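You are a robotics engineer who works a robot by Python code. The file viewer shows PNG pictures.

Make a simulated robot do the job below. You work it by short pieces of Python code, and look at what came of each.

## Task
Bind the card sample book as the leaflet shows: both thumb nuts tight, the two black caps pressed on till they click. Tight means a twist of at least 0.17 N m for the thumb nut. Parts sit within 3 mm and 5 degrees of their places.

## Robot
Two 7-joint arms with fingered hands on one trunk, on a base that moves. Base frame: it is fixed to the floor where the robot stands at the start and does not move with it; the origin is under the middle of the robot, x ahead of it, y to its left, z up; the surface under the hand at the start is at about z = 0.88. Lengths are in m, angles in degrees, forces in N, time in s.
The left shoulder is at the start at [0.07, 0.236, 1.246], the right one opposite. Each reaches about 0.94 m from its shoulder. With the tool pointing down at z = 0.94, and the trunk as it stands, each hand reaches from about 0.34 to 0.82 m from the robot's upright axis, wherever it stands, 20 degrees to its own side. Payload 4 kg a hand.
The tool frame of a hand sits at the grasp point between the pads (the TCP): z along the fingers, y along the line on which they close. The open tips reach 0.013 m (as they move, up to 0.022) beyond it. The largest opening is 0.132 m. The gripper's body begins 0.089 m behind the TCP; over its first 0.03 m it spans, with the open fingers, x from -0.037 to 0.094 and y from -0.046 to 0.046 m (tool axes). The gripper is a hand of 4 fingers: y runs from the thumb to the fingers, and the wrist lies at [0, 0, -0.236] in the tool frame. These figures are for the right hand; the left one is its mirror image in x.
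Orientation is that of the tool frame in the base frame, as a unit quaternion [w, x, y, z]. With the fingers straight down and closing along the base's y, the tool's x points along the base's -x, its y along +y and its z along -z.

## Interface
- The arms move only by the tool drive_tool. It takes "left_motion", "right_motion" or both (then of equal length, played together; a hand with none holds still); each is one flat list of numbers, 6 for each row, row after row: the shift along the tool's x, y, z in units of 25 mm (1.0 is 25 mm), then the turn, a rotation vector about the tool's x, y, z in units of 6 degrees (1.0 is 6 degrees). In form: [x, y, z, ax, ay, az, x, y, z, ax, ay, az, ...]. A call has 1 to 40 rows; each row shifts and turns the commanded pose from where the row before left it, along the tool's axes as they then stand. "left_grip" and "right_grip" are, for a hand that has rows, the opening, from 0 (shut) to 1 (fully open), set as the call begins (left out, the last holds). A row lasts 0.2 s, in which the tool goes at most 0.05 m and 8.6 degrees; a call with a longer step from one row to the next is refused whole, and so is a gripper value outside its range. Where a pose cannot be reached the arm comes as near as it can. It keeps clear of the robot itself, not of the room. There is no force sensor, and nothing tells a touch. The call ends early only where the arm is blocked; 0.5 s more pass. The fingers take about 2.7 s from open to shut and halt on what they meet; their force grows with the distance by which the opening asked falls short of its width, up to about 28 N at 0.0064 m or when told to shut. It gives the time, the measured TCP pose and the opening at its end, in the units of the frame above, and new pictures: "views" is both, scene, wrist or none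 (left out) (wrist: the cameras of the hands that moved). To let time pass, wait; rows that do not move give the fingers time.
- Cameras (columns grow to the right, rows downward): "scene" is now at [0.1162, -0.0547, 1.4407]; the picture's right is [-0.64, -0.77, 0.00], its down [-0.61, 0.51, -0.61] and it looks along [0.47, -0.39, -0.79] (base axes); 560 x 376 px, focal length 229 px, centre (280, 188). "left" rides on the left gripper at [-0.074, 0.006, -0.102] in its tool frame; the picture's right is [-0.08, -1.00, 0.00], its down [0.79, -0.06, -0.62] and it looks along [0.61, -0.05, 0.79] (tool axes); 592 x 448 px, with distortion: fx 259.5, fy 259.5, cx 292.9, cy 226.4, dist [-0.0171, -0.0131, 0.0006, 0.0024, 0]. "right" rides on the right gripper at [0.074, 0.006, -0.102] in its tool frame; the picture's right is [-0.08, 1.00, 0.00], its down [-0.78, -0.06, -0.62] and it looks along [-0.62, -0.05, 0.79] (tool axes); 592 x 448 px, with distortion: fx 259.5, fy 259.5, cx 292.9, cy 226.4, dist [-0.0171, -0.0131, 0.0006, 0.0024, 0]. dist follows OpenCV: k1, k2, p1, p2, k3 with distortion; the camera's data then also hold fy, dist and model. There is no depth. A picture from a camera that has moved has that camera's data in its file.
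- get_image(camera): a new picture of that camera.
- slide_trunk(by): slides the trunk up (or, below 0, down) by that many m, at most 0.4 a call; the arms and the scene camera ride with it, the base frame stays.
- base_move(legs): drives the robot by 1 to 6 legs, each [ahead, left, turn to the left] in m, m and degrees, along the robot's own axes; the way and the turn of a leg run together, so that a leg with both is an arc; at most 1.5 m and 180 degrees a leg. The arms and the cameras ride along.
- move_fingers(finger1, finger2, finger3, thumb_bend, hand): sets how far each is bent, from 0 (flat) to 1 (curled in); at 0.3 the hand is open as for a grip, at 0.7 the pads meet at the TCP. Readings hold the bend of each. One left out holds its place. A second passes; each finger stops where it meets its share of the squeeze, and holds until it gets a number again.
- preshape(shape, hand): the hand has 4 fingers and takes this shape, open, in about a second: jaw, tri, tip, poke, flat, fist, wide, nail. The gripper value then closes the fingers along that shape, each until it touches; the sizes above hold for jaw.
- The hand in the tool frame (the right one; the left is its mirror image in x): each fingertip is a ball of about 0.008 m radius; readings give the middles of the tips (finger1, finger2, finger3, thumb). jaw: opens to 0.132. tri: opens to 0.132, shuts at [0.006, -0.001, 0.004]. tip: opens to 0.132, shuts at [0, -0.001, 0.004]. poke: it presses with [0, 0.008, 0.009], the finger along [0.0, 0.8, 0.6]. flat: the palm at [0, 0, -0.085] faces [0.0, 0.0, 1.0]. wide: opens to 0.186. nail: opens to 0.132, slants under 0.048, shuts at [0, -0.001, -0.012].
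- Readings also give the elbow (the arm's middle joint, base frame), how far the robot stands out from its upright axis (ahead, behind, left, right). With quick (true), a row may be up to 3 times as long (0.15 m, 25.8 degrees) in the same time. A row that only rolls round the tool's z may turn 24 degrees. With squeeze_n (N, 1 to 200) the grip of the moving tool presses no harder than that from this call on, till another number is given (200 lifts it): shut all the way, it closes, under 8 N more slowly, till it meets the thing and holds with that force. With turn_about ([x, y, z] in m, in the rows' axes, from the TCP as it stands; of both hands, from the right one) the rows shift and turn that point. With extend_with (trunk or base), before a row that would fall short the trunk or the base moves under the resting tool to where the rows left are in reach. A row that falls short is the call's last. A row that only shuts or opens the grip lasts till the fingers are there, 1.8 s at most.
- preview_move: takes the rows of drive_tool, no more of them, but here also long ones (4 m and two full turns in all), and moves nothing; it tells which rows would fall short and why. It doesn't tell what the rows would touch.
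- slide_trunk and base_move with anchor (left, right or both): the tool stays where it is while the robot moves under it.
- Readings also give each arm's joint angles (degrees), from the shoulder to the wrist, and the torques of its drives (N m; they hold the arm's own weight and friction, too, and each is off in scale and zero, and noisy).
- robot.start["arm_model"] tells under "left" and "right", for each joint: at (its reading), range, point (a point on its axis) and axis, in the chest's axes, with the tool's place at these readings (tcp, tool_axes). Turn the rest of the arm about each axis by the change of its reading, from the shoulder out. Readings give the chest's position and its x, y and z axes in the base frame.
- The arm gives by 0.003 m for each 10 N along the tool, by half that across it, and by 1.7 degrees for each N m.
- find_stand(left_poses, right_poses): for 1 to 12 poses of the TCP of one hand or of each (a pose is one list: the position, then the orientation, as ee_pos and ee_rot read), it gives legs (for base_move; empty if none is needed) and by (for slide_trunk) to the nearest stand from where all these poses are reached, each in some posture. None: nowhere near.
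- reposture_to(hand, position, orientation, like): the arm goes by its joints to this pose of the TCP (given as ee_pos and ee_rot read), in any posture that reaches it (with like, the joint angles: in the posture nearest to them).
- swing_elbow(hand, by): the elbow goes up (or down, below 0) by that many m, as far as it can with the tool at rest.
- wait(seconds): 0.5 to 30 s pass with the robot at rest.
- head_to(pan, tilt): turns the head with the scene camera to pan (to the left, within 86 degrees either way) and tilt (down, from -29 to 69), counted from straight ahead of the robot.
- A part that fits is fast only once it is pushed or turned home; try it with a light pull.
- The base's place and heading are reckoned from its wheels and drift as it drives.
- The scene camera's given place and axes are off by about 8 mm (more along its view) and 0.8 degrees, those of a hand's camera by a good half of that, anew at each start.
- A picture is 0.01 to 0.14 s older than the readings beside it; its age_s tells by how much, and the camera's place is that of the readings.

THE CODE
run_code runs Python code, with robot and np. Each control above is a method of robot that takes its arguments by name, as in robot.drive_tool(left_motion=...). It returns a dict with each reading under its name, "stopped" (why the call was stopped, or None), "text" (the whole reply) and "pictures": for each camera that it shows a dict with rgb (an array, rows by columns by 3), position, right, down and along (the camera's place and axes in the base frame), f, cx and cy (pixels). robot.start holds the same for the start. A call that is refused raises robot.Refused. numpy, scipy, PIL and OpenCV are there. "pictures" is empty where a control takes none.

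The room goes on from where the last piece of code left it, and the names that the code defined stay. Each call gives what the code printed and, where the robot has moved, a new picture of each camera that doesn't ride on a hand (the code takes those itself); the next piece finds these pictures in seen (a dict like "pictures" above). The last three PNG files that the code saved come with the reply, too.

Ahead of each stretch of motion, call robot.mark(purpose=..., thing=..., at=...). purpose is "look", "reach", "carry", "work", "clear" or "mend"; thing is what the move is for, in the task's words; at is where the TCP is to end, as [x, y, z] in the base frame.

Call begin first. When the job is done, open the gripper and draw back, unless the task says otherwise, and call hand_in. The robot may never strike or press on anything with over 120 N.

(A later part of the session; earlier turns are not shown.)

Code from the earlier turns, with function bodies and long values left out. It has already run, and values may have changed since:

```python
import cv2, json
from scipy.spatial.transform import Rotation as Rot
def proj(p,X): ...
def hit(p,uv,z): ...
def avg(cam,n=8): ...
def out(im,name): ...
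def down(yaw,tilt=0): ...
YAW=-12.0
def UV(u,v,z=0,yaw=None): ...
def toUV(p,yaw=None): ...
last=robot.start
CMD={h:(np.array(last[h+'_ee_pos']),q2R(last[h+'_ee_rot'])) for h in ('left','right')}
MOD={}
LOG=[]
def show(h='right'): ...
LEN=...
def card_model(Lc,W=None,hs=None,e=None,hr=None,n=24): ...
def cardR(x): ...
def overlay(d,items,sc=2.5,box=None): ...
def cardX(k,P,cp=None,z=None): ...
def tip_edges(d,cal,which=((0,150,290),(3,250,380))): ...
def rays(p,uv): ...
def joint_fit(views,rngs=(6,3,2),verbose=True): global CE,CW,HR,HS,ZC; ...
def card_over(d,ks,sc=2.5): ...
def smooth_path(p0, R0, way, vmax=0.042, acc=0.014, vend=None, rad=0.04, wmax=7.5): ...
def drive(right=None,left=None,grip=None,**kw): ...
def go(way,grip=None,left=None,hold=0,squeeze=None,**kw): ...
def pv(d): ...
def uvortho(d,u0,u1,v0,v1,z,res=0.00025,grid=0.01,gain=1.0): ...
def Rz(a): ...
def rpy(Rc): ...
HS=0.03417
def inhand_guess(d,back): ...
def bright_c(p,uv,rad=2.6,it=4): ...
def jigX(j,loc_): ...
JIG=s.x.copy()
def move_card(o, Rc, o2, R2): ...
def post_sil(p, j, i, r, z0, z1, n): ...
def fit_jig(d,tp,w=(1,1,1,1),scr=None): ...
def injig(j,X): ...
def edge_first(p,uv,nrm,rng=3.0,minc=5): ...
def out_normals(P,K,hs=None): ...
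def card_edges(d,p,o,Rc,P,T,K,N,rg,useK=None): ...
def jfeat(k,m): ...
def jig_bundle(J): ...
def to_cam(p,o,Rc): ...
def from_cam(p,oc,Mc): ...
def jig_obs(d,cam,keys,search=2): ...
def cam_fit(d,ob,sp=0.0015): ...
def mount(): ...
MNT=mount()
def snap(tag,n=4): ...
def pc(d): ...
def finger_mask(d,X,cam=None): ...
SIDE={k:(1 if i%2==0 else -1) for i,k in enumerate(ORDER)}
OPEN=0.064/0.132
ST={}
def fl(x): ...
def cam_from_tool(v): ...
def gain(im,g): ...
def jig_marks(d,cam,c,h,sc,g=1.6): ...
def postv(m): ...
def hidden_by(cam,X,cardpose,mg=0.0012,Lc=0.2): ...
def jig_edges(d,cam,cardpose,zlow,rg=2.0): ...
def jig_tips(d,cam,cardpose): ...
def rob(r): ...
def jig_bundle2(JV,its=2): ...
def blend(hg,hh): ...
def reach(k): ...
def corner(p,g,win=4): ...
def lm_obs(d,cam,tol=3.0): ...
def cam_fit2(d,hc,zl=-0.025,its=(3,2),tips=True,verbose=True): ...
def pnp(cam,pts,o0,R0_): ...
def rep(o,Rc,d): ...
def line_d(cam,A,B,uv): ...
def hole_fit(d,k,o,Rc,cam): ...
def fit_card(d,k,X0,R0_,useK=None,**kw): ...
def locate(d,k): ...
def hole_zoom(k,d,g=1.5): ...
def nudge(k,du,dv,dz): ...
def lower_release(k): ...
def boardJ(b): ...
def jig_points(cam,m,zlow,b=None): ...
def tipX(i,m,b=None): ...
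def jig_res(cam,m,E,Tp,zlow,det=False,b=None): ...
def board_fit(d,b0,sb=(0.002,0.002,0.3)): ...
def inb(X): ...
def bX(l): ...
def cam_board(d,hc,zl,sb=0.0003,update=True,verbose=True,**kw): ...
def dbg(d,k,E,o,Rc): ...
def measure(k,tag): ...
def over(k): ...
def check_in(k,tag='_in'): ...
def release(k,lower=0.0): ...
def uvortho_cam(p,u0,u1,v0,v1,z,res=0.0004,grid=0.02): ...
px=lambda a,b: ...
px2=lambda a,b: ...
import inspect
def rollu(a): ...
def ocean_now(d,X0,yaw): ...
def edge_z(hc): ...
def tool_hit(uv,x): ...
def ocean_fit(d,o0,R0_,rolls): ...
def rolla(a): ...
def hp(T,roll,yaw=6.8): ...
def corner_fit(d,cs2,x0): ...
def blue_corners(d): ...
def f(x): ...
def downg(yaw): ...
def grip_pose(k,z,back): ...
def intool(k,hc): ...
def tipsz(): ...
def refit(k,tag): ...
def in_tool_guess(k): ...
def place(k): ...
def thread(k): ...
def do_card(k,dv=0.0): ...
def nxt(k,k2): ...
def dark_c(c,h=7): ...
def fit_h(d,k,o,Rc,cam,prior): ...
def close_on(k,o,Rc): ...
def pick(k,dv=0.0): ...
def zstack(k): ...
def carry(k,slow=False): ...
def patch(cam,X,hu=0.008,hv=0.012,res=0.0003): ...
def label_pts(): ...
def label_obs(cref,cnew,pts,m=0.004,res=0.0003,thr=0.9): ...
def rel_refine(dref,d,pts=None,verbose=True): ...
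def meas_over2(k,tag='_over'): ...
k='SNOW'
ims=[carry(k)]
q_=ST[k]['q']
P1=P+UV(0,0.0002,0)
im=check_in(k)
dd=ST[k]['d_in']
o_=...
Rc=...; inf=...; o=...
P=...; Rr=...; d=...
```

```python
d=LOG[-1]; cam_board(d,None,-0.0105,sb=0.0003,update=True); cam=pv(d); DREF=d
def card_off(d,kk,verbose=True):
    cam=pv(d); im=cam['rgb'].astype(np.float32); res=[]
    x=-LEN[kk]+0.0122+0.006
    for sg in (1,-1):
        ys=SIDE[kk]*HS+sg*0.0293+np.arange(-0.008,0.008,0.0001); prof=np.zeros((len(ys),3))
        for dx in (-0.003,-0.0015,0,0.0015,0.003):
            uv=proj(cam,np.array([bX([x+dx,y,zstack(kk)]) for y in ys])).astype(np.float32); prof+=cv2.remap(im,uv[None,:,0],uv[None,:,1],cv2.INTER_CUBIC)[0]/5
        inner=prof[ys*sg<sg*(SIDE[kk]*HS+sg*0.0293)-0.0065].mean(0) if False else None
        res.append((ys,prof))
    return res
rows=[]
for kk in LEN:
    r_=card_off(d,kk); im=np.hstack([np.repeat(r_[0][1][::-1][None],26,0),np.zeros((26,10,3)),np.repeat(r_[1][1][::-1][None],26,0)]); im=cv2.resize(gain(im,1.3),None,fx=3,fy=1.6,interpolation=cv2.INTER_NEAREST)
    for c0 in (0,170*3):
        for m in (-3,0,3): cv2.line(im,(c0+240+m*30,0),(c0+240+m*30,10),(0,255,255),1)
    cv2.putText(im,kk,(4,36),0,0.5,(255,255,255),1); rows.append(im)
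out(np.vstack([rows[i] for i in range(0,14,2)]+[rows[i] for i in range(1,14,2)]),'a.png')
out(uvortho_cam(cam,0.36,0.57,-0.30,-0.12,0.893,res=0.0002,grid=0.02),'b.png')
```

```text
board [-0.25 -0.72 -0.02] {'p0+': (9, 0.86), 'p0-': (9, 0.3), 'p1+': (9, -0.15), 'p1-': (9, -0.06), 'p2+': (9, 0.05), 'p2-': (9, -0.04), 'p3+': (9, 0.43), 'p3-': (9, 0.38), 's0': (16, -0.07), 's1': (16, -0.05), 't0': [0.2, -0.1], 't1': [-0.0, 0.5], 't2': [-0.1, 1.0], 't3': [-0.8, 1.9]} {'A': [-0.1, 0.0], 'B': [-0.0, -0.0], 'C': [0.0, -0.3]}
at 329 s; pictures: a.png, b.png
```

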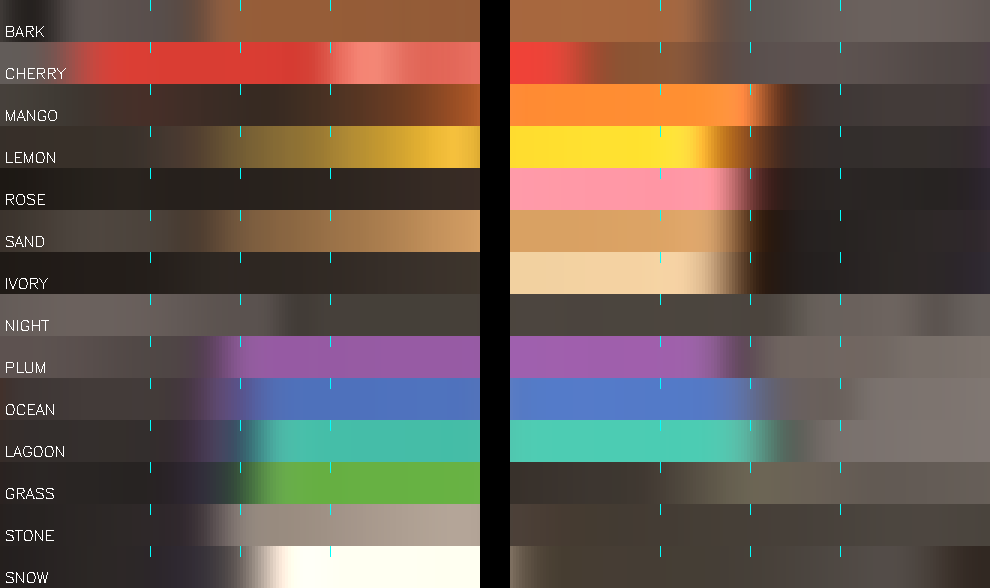

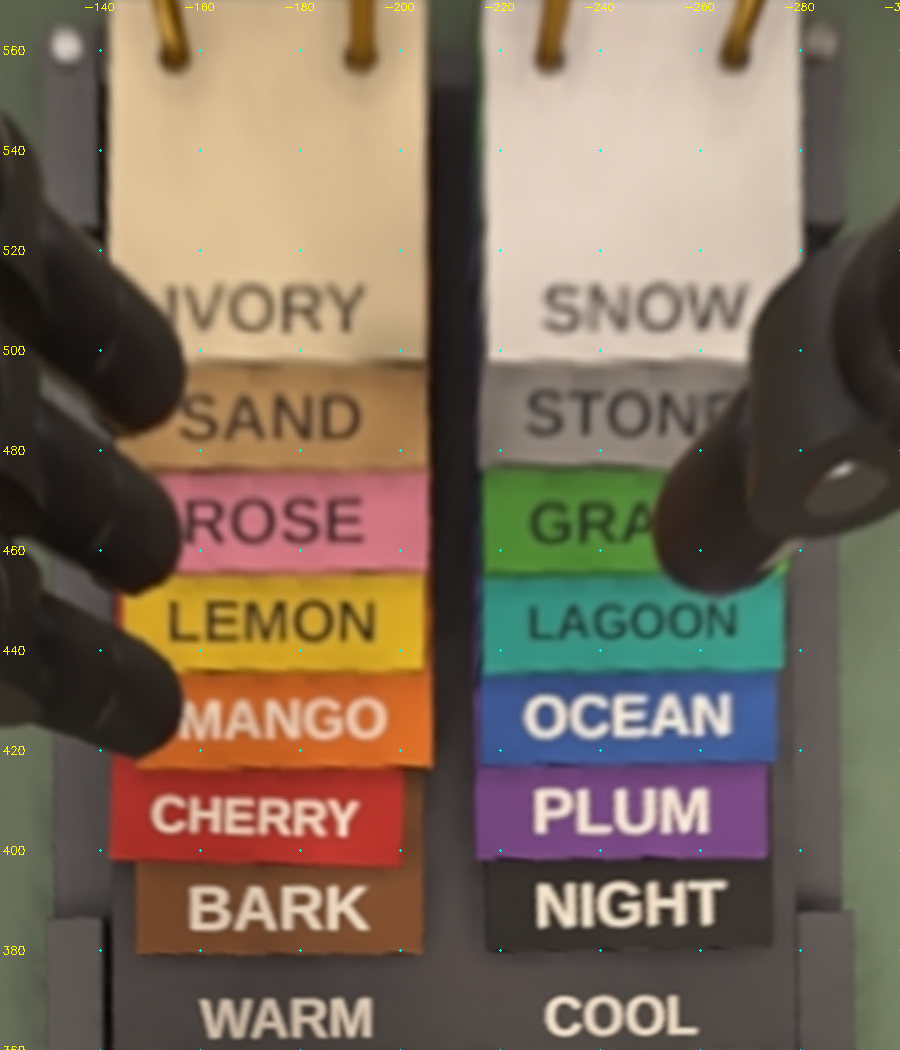

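```python
Rk=rollu(-9)*down(YAW+0.4); ft=np.array([0,0.0395,0.005])
def fpose(y,z,x=-0.1145): X=bX([x,HS+0.0293+y,0]); X[2]=z; return (X-Rk.apply(ft),Rk)
robot.mark(purpose='mend',thing='CHERRY card',at=fl(fpose(0.0092,0.897)[0]))
go([fpose(0.0165,0.925),fpose(0.0165,0.8975)],acc=0.008,vend=0.003,rad=0.015,hold=1)
d=snap('square0',6); rel_refine(DREF,d)
def tips_v(d):
    c=pv(d); Rt=Rot.from_matrix(np.array([c['right'],c['down'],c['along']]).T)*MNT[1].inv(); Pt=c['position']-Rt.apply(MNT[0]); return Pt+Rt.apply(np.array(d['st']['right_fingertips']))
print(np.round([inb(x)*1e3-[0,(HS+0.0293)*1e3,0] for x in tips_v(d)],1))
out(cv2.resize(d['p']['rgb'],None,fx=2.2,fy=2.2,interpolation=cv2.INTER_CUBIC),'a.png')
```

```text
t 330.4 right uvz [ 0.4307 -0.1668  0.9078] err mm [ 1.1  2.1 -0.8] deg [-0.11 -0.07 -0.02] w 0.0632 j [87.6, 42.0, -120.9, 117.7, -70.7, -17.1, 86.3]
  labels 26 ['BARK', 'CHERRY', 'IVORY', 'LEMON', 'MANGO', 'NIGHT', 'OCEAN', 'PLUM', 'ROSE', 'SAND', 'SNOW'] rms 0.06 lm ['A'] sd [0.16 0.14 0.09]
[[-136.4   18.3  -22.2]
 [-112.9   19.3  -22. ]
 [ -90.2   17.8  -22.8]
 [-112.6  -61.    -7.8]]
at 330 s; pictures: scene, a.png
```

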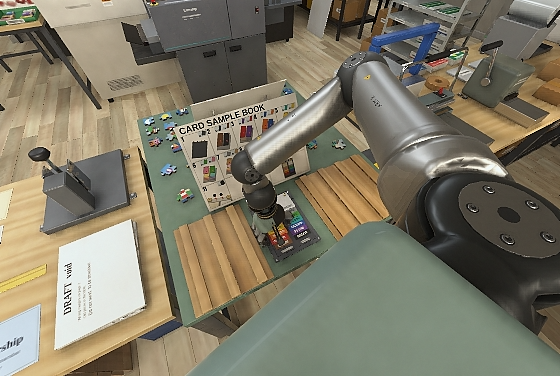

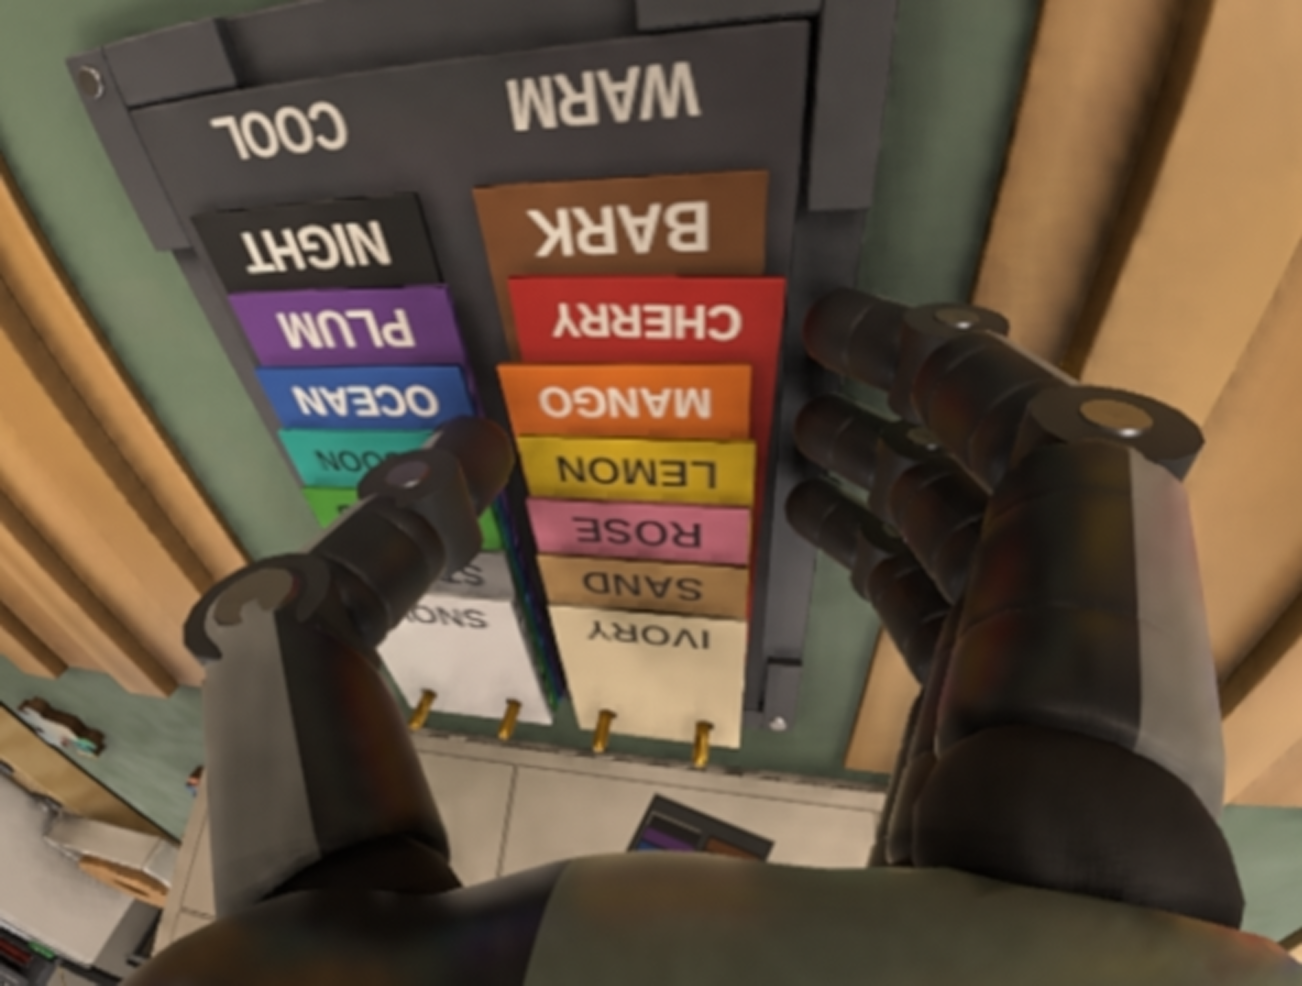

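```python
P,Rr=CMD['right']; drive([(P+UV(0,-0.0075*t,0.0004),Rr) for t in (0.3,0.62,0.87,1)]); show()
def swing(d):
    rel_refine(DREF,d,[p_ for p_ in label_pts() if SIDE[p_[0]]<0 or p_[0]=='BARK'])
    ob=label_obs(pv(DREF),pv(d),label_pts(),thr=0.8); res={}
    for kk,X,uv in ob: res.setdefault(kk,[]).append(toUV(hit(pv(d),uv,X[2])-X)[1]*1e3)
    print({kk:round(float(np.median(v)),1) for kk,v in res.items()})
d=snap('square1',6); swing(d); print(np.round([inb(x)*1e3-[0,(HS+0.0293)*1e3,0] for x in tips_v(d)],1))
out(cv2.resize(d['p']['rgb'],None,fx=2.2,fy=2.2,interpolation=cv2.INTER_CUBIC),'a.png')
```

```text
t 331.5 right uvz [ 0.4313 -0.1748  0.9072] err mm [ 1.7  1.7 -1.8] deg [-0.09 -0.18 -0.01] w 0.0634 j [87.8, 43.3, -121.1, 118.1, -70.6, -17.4, 85.4]
  labels 14 ['BARK', 'NIGHT', 'OCEAN', 'PLUM', 'SNOW'] rms 0.08 lm ['A'] sd [0.22 0.19 0.14]
{'BARK': -0.0, 'NIGHT': 0.0, 'CHERRY': -1.4, 'PLUM': 0.0, 'MANGO': -1.2, 'OCEAN': -0.0, 'LEMON': -1.1, 'ROSE': -0.9, 'SAND': -0.7, 'IVORY': -0.6, 'SNOW': -0.1}
[[-136.8   11.7  -21.6]
 [-113.3   12.6  -21.4]
 [ -90.6   11.1  -22.2]
 [-113.2  -67.7   -7.2]]
at 331 s; pictures: scene, a.png
```

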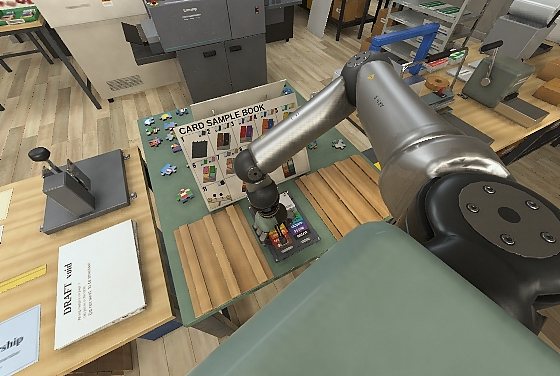

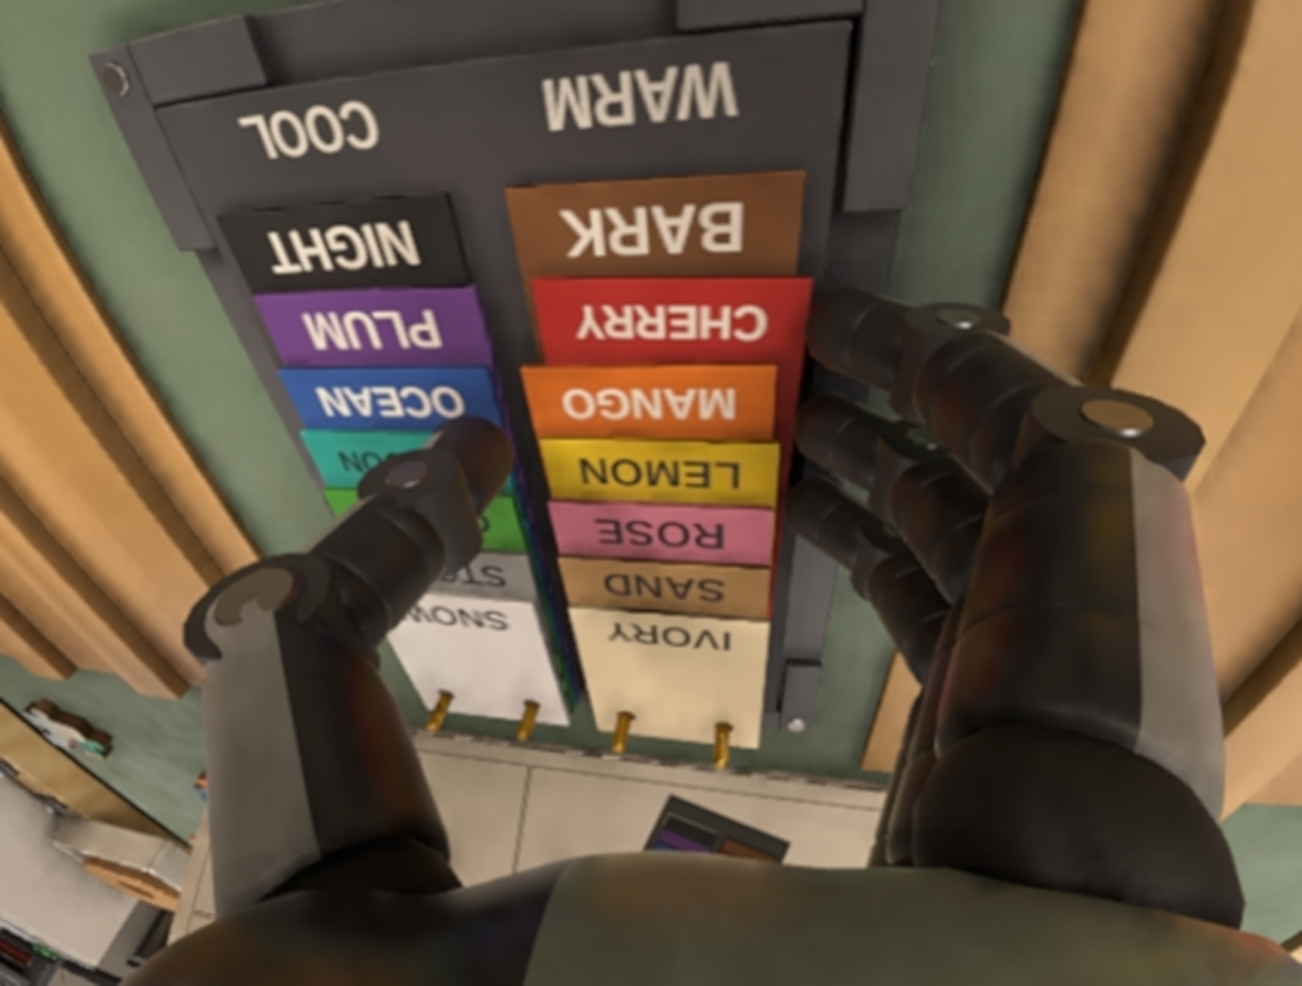

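```python
P,Rr=CMD['right']; drive([(P+UV(0,-0.0007,0),Rr),(P+UV(0,-0.0011,0),Rr)]); show()
d=snap('square2',6); swing(d)
print(robot.start['arm_model']['right'].keys() if isinstance(robot.start['arm_model']['right'],dict) else '')
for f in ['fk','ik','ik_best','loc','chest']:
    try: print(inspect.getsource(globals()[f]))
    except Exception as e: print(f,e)
print(last['text'])
```

```text
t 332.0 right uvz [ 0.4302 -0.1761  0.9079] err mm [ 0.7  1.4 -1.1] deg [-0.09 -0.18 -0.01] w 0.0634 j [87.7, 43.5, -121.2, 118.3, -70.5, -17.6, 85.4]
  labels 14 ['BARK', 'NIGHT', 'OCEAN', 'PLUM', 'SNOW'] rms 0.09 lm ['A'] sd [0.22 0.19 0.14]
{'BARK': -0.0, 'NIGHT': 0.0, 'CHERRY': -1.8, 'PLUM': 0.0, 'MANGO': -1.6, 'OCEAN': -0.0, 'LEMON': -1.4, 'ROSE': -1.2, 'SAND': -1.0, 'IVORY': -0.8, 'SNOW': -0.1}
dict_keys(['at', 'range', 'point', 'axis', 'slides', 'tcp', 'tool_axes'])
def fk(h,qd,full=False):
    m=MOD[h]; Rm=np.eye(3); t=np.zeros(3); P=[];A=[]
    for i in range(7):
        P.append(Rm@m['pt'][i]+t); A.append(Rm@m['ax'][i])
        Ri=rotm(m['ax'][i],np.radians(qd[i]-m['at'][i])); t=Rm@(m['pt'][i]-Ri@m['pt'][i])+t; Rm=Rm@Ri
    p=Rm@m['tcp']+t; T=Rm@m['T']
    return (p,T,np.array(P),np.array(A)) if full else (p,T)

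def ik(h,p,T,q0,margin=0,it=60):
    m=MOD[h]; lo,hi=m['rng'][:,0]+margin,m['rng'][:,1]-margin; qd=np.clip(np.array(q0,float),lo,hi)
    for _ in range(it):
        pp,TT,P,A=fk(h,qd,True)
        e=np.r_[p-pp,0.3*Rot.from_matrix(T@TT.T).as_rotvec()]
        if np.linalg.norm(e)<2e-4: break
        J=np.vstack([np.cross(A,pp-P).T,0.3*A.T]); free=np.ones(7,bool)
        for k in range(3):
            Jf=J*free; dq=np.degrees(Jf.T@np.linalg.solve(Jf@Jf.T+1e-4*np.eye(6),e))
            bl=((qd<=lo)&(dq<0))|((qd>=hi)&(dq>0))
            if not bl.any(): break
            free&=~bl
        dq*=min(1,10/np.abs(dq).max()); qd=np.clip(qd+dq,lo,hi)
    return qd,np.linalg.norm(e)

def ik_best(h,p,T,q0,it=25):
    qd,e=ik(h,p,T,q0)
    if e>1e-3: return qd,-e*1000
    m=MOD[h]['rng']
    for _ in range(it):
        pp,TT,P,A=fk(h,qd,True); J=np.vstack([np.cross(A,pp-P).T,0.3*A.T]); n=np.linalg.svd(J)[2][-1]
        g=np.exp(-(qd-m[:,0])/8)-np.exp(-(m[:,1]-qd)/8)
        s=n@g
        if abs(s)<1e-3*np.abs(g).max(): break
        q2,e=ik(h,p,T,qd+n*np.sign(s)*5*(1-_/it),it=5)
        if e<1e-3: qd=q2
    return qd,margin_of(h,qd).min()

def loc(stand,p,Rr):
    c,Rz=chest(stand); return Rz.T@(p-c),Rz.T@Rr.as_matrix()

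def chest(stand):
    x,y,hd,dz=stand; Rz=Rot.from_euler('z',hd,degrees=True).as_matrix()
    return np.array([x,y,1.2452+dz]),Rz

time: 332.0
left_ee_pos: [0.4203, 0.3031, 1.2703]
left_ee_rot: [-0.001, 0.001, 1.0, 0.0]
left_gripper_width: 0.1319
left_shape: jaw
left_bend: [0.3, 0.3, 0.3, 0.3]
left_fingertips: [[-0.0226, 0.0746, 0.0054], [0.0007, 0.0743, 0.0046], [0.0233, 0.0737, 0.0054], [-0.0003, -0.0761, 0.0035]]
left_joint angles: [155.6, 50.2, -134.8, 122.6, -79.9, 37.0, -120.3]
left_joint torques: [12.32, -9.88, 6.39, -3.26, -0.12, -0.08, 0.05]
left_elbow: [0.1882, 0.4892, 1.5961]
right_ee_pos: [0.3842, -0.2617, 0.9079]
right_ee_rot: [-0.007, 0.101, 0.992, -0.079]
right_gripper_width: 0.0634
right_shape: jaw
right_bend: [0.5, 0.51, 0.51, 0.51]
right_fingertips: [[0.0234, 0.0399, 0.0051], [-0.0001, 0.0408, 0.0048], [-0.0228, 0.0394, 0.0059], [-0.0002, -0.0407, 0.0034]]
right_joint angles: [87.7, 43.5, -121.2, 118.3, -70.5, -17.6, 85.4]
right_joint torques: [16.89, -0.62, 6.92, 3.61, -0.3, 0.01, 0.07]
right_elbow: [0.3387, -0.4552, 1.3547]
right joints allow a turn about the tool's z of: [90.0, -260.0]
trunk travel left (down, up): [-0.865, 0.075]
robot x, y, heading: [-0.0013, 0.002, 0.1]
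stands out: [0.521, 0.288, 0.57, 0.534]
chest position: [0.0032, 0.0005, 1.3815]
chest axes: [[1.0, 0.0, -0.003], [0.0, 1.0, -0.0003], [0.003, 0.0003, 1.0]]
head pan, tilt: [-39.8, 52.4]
at 332 s; pictures: scene
```

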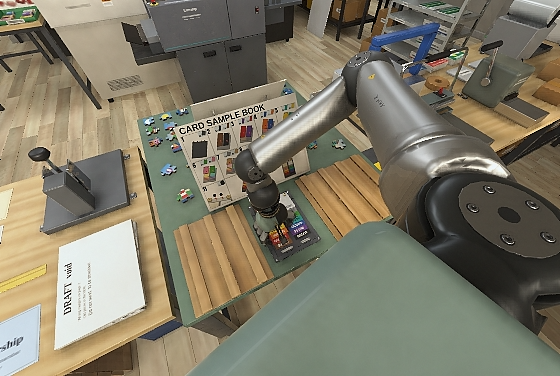

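```python
show()
T=[]
for t in ('SAND_pre','LEMON_pre','SNOW_pre','GRASS_pre'):
    dd=[x for x in LOG if x['tag']==t][-1]; a=cv2.resize(dd['p']['rgb'][:200],None,fx=1.3,fy=1.3,interpolation=cv2.INTER_CUBIC); cv2.putText(a,t,(4,250),0,0.6,(255,255,0),2); T.append(gain(a,1.3))
L=avg('left',4)
out(np.vstack([np.hstack(T[:2]),np.hstack(T[2:])]),'a.png')
out(cv2.resize(L['rgb'],None,fx=1.8,fy=1.8,interpolation=cv2.INTER_CUBIC),'b.png')
S=avg('scene',8); out(cv2.resize(S['rgb'],None,fx=2.5,fy=2.5,interpolation=cv2.INTER_CUBIC),'c.png')
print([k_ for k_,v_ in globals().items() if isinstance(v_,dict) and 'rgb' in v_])
print(MOD['right']['rng'],np.round(MOD['right']['pt'],3))
```

```text
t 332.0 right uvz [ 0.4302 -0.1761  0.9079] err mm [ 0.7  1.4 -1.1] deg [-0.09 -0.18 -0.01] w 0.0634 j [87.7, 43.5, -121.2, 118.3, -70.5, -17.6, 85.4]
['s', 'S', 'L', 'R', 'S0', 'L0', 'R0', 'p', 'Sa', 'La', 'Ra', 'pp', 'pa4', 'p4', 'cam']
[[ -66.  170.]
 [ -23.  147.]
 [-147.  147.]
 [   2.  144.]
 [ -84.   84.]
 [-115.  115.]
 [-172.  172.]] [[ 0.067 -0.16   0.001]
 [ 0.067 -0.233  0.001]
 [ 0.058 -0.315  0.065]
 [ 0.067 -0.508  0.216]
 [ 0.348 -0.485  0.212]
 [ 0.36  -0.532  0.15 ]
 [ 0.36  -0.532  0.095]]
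at 332 s; pictures: a.png, b.png, c.png
```

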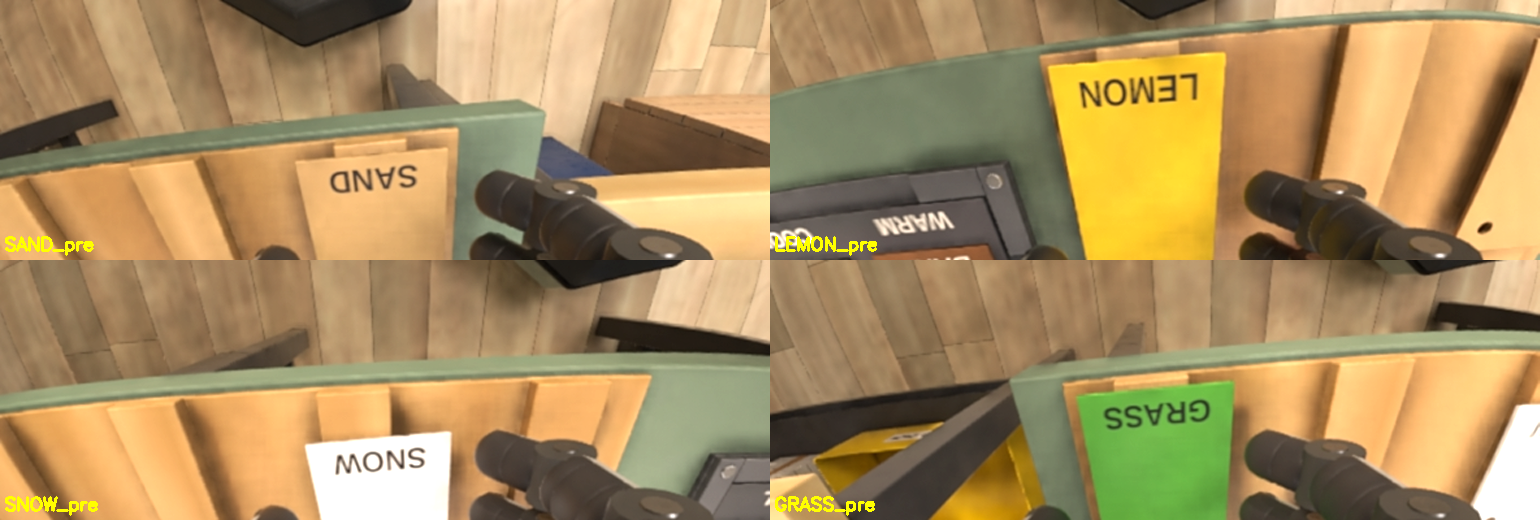

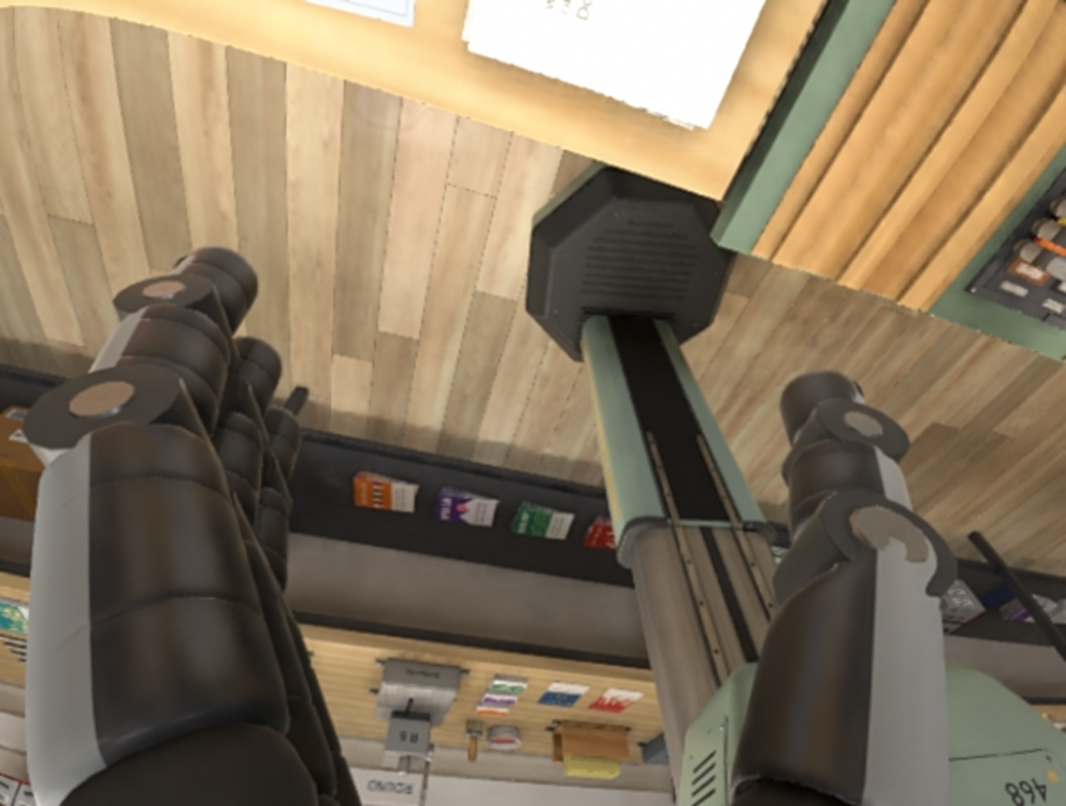

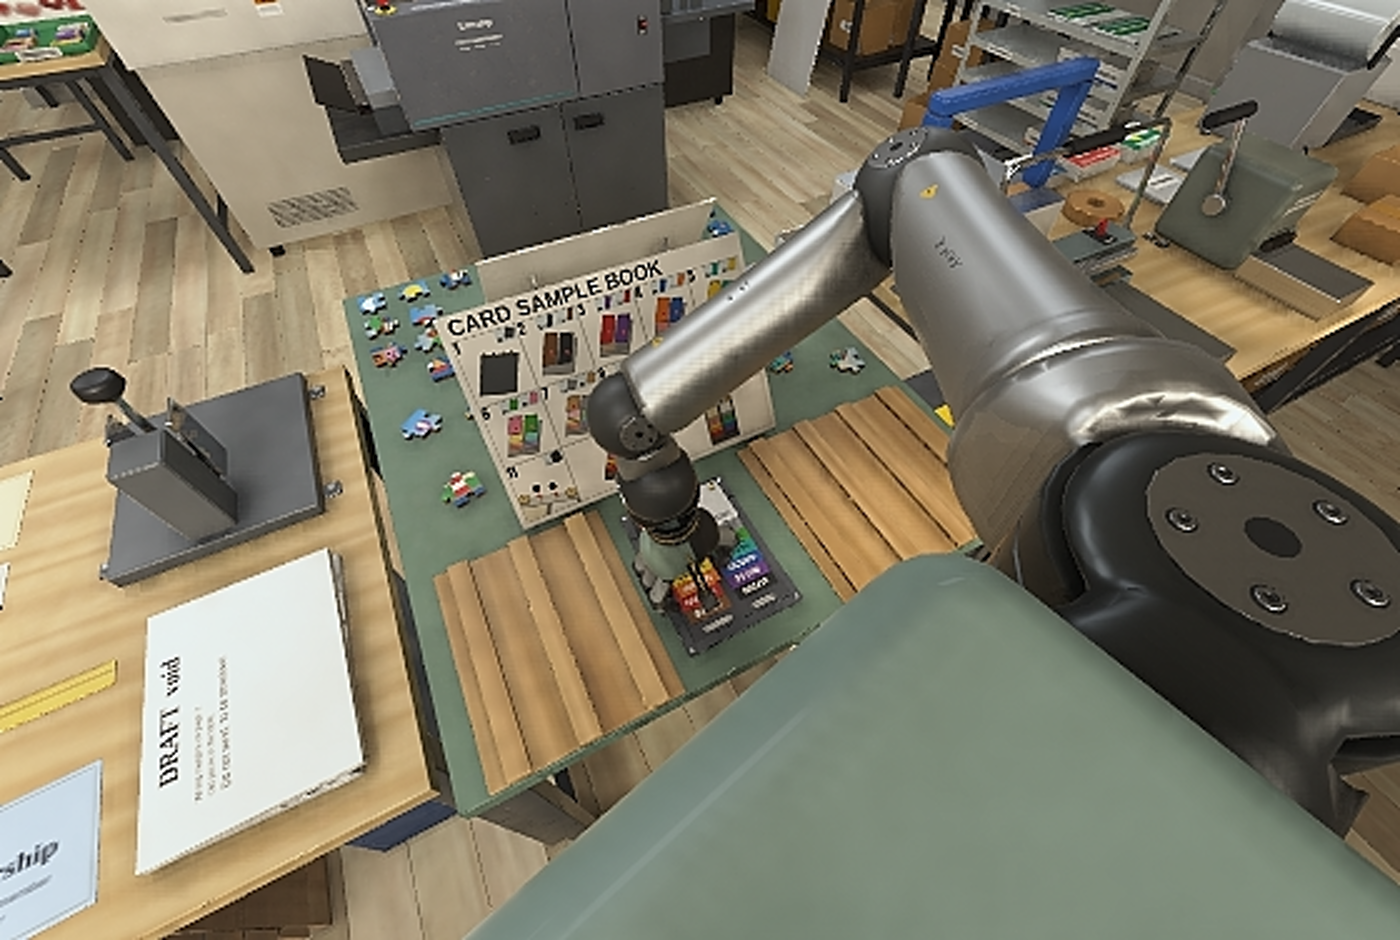

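```python
import inspect, types
names=[k for k,v in globals().items() if isinstance(v,types.FunctionType)]
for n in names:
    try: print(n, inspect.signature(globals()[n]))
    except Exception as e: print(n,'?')
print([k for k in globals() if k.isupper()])
print(last['text'] if 'text' in last else last.keys())
```

```text
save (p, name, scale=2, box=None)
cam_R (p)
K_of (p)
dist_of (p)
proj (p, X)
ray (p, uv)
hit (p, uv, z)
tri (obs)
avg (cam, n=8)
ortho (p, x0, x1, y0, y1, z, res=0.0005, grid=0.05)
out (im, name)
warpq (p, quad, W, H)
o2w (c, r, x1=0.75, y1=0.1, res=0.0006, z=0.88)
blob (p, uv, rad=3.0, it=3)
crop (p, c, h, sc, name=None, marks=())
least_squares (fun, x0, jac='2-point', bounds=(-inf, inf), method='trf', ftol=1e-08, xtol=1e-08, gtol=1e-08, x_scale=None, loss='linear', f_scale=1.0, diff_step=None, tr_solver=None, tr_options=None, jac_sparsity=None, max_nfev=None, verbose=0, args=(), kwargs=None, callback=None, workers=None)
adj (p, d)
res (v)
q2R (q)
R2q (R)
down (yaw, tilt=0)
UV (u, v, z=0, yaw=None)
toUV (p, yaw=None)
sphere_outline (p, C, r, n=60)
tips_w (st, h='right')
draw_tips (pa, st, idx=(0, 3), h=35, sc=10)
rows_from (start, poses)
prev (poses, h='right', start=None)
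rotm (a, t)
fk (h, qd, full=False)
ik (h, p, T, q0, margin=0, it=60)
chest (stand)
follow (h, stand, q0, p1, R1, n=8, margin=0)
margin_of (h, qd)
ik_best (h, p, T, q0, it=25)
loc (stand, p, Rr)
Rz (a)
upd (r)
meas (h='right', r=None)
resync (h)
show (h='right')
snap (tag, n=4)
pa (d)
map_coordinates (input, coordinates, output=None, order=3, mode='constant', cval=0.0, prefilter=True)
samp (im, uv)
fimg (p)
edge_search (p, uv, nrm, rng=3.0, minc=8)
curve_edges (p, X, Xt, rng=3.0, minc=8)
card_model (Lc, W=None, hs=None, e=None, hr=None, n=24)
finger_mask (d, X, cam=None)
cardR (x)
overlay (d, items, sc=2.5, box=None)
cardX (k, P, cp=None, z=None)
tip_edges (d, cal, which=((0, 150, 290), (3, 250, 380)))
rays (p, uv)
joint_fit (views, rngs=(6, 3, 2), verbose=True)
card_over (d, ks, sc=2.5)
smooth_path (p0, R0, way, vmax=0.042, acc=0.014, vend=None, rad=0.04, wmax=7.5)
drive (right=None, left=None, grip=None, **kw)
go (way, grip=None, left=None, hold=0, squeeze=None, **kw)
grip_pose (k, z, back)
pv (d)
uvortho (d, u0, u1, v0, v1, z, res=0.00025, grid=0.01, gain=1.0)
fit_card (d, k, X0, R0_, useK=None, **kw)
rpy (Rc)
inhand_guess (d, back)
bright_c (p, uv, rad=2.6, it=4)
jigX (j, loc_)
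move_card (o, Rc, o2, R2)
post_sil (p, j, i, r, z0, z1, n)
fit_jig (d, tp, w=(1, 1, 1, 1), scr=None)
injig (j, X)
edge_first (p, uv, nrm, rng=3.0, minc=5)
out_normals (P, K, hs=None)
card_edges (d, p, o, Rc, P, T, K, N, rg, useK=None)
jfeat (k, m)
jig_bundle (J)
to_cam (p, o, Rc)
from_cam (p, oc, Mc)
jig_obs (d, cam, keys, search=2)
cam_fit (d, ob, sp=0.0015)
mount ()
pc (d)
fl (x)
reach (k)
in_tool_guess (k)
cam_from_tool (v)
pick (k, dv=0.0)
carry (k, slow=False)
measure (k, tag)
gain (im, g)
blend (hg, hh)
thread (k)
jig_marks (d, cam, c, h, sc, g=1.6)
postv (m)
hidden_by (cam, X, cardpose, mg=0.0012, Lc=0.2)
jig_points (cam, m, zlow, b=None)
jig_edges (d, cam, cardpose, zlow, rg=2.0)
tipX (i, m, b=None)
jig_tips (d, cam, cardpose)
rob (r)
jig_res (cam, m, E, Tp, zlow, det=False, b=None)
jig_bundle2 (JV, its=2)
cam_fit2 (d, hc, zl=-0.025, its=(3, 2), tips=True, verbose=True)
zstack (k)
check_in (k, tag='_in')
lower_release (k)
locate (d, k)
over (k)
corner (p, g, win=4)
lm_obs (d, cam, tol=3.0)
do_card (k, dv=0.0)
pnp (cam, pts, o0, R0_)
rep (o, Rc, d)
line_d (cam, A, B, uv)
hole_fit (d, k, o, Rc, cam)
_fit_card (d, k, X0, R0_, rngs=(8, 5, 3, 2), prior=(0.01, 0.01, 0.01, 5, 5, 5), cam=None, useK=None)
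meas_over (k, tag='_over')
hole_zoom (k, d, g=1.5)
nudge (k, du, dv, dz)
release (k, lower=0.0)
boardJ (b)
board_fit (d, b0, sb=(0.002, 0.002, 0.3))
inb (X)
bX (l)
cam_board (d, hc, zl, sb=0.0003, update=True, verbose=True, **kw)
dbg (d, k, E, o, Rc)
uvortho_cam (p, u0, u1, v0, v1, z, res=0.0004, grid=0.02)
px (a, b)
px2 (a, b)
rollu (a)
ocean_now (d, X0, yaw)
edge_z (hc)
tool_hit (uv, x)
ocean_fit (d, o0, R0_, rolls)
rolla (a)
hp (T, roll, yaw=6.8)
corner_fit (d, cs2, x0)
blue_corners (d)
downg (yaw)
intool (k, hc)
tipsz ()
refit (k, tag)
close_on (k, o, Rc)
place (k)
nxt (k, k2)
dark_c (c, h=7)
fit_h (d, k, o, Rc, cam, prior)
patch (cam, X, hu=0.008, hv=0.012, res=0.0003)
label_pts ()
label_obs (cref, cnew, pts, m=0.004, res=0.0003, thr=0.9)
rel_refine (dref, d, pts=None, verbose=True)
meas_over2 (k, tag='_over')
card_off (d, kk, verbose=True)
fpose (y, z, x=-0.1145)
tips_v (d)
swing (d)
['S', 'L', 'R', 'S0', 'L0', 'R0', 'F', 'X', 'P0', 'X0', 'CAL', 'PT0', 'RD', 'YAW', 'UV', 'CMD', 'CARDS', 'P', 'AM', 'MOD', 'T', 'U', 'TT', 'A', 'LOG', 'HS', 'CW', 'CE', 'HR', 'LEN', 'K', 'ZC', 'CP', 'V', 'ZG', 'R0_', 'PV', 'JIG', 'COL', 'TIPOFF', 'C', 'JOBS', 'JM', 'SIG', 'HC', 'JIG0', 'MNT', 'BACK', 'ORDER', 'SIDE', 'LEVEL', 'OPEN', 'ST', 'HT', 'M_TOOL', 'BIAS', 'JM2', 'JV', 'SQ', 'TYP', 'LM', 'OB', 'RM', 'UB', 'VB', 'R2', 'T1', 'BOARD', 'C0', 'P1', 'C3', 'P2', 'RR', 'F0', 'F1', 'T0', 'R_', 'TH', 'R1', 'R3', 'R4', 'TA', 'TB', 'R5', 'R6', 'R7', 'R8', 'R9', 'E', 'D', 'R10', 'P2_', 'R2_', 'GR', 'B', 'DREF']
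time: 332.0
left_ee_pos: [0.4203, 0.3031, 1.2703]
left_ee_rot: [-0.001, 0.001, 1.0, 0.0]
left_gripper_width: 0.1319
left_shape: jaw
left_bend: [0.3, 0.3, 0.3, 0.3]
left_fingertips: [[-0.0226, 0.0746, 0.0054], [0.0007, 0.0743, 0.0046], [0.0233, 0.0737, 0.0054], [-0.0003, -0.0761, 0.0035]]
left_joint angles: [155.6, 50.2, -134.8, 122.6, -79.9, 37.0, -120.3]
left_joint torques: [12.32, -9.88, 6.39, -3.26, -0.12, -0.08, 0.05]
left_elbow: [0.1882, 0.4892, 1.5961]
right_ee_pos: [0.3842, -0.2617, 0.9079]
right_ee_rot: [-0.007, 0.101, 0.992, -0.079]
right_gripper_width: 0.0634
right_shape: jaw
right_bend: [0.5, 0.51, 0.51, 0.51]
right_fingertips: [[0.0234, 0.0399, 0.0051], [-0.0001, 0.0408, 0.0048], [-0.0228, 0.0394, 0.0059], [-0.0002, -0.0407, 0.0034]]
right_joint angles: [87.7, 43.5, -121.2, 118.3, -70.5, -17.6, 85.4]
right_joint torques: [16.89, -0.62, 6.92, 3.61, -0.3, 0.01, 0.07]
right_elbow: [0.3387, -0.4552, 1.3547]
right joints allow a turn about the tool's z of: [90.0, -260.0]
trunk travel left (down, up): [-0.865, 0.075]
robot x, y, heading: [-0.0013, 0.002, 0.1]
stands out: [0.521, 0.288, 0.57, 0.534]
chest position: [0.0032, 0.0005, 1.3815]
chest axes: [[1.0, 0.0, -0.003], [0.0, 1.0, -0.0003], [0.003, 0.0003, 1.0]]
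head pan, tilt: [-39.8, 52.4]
at 332 s; pictures: none, as the robot has not moved
```

```python
p=avg('scene',6)
from PIL import Image
im=Image.fromarray(np.clip(p['rgb'],0,255).astype(np.uint8)).resize((1120,752),Image.LANCZOS); im.save('scene_now.png')
pl=avg('left',4)
Image.fromarray(np.clip(pl['rgb'],0,255).astype(np.uint8)).resize((1184,896),Image.LANCZOS).save('left_now.png')
pr=avg('right',4)
Image.fromarray(np.clip(pr['rgb'],0,255).astype(np.uint8)).resize((1184,896),Image.LANCZOS).save('right_now.png')
print(list(LOG.keys()))
print(p['position'],p['along'])
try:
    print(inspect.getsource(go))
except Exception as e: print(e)
```

```text
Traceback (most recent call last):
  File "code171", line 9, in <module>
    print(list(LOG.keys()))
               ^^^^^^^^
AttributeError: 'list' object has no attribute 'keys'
at 332 s; pictures: scene_now.png, left_now.png, right_now.png
```

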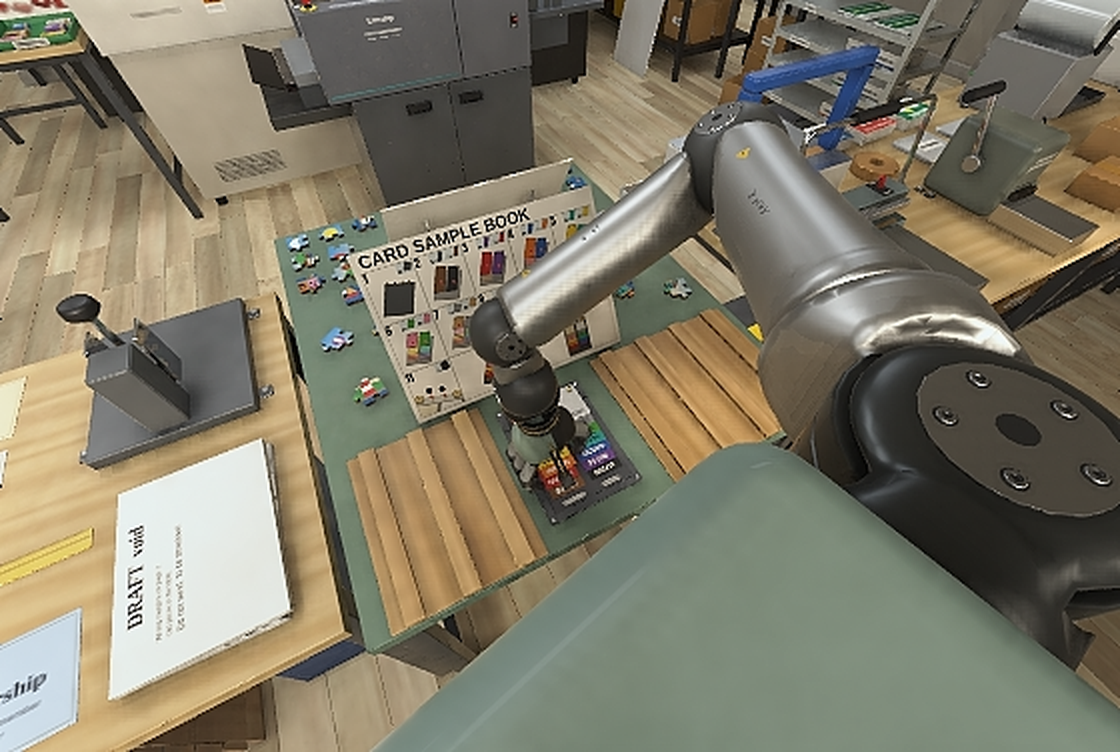

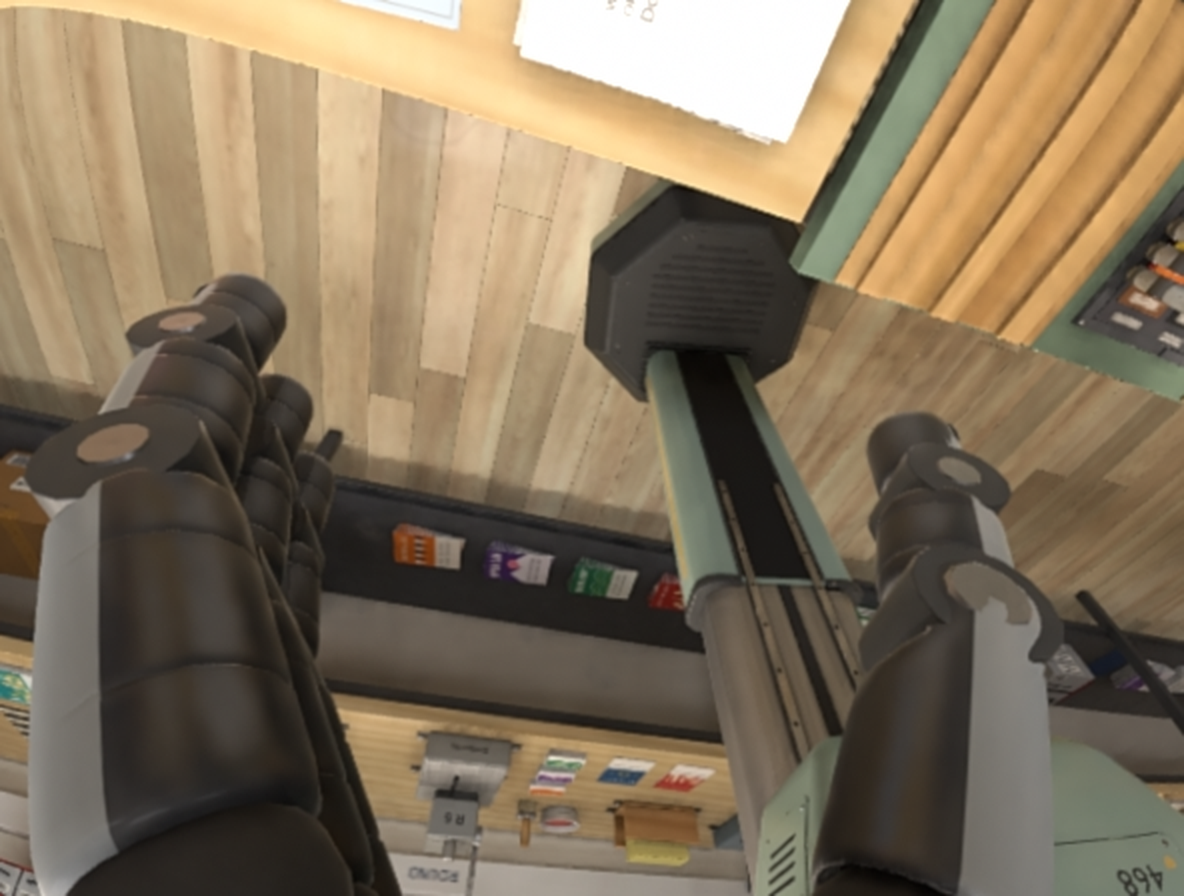

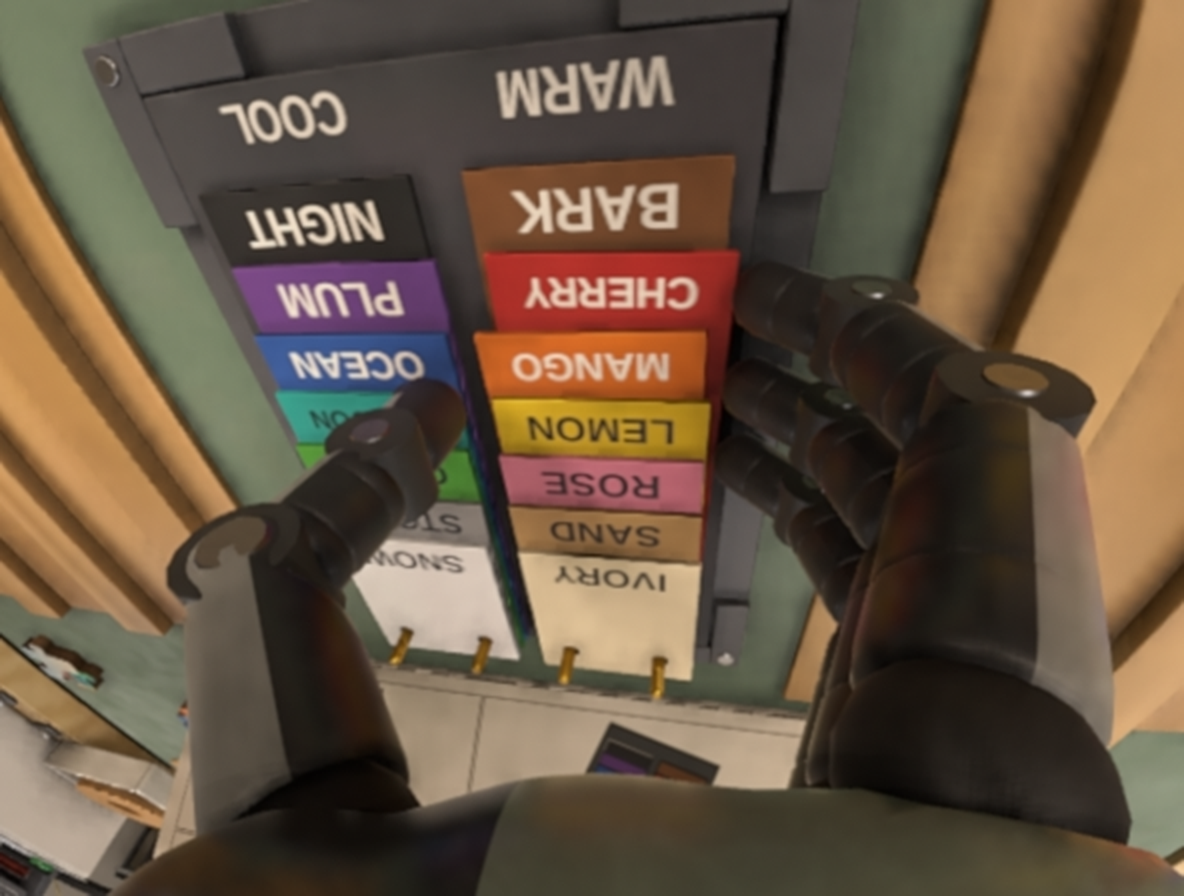

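```python
import os
def big(p,name,sc=2):
    a=np.clip(p['rgb'],0,255).astype(np.uint8)
    Image.fromarray(a).resize((int(a.shape[1]*sc),int(a.shape[0]*sc)),Image.LANCZOS).save(name)
big(S,'a.png',2.5)
Image.open('parts_r.png').save('b.png')
Image.open('leaf_r.png').save('c.png')
print(S['position'],S['along'])
```

```text
[ 0.1171 -0.0515  1.5768] [ 0.4665 -0.3913 -0.7932]
at 332 s; pictures: a.png, b.png, c.png
```

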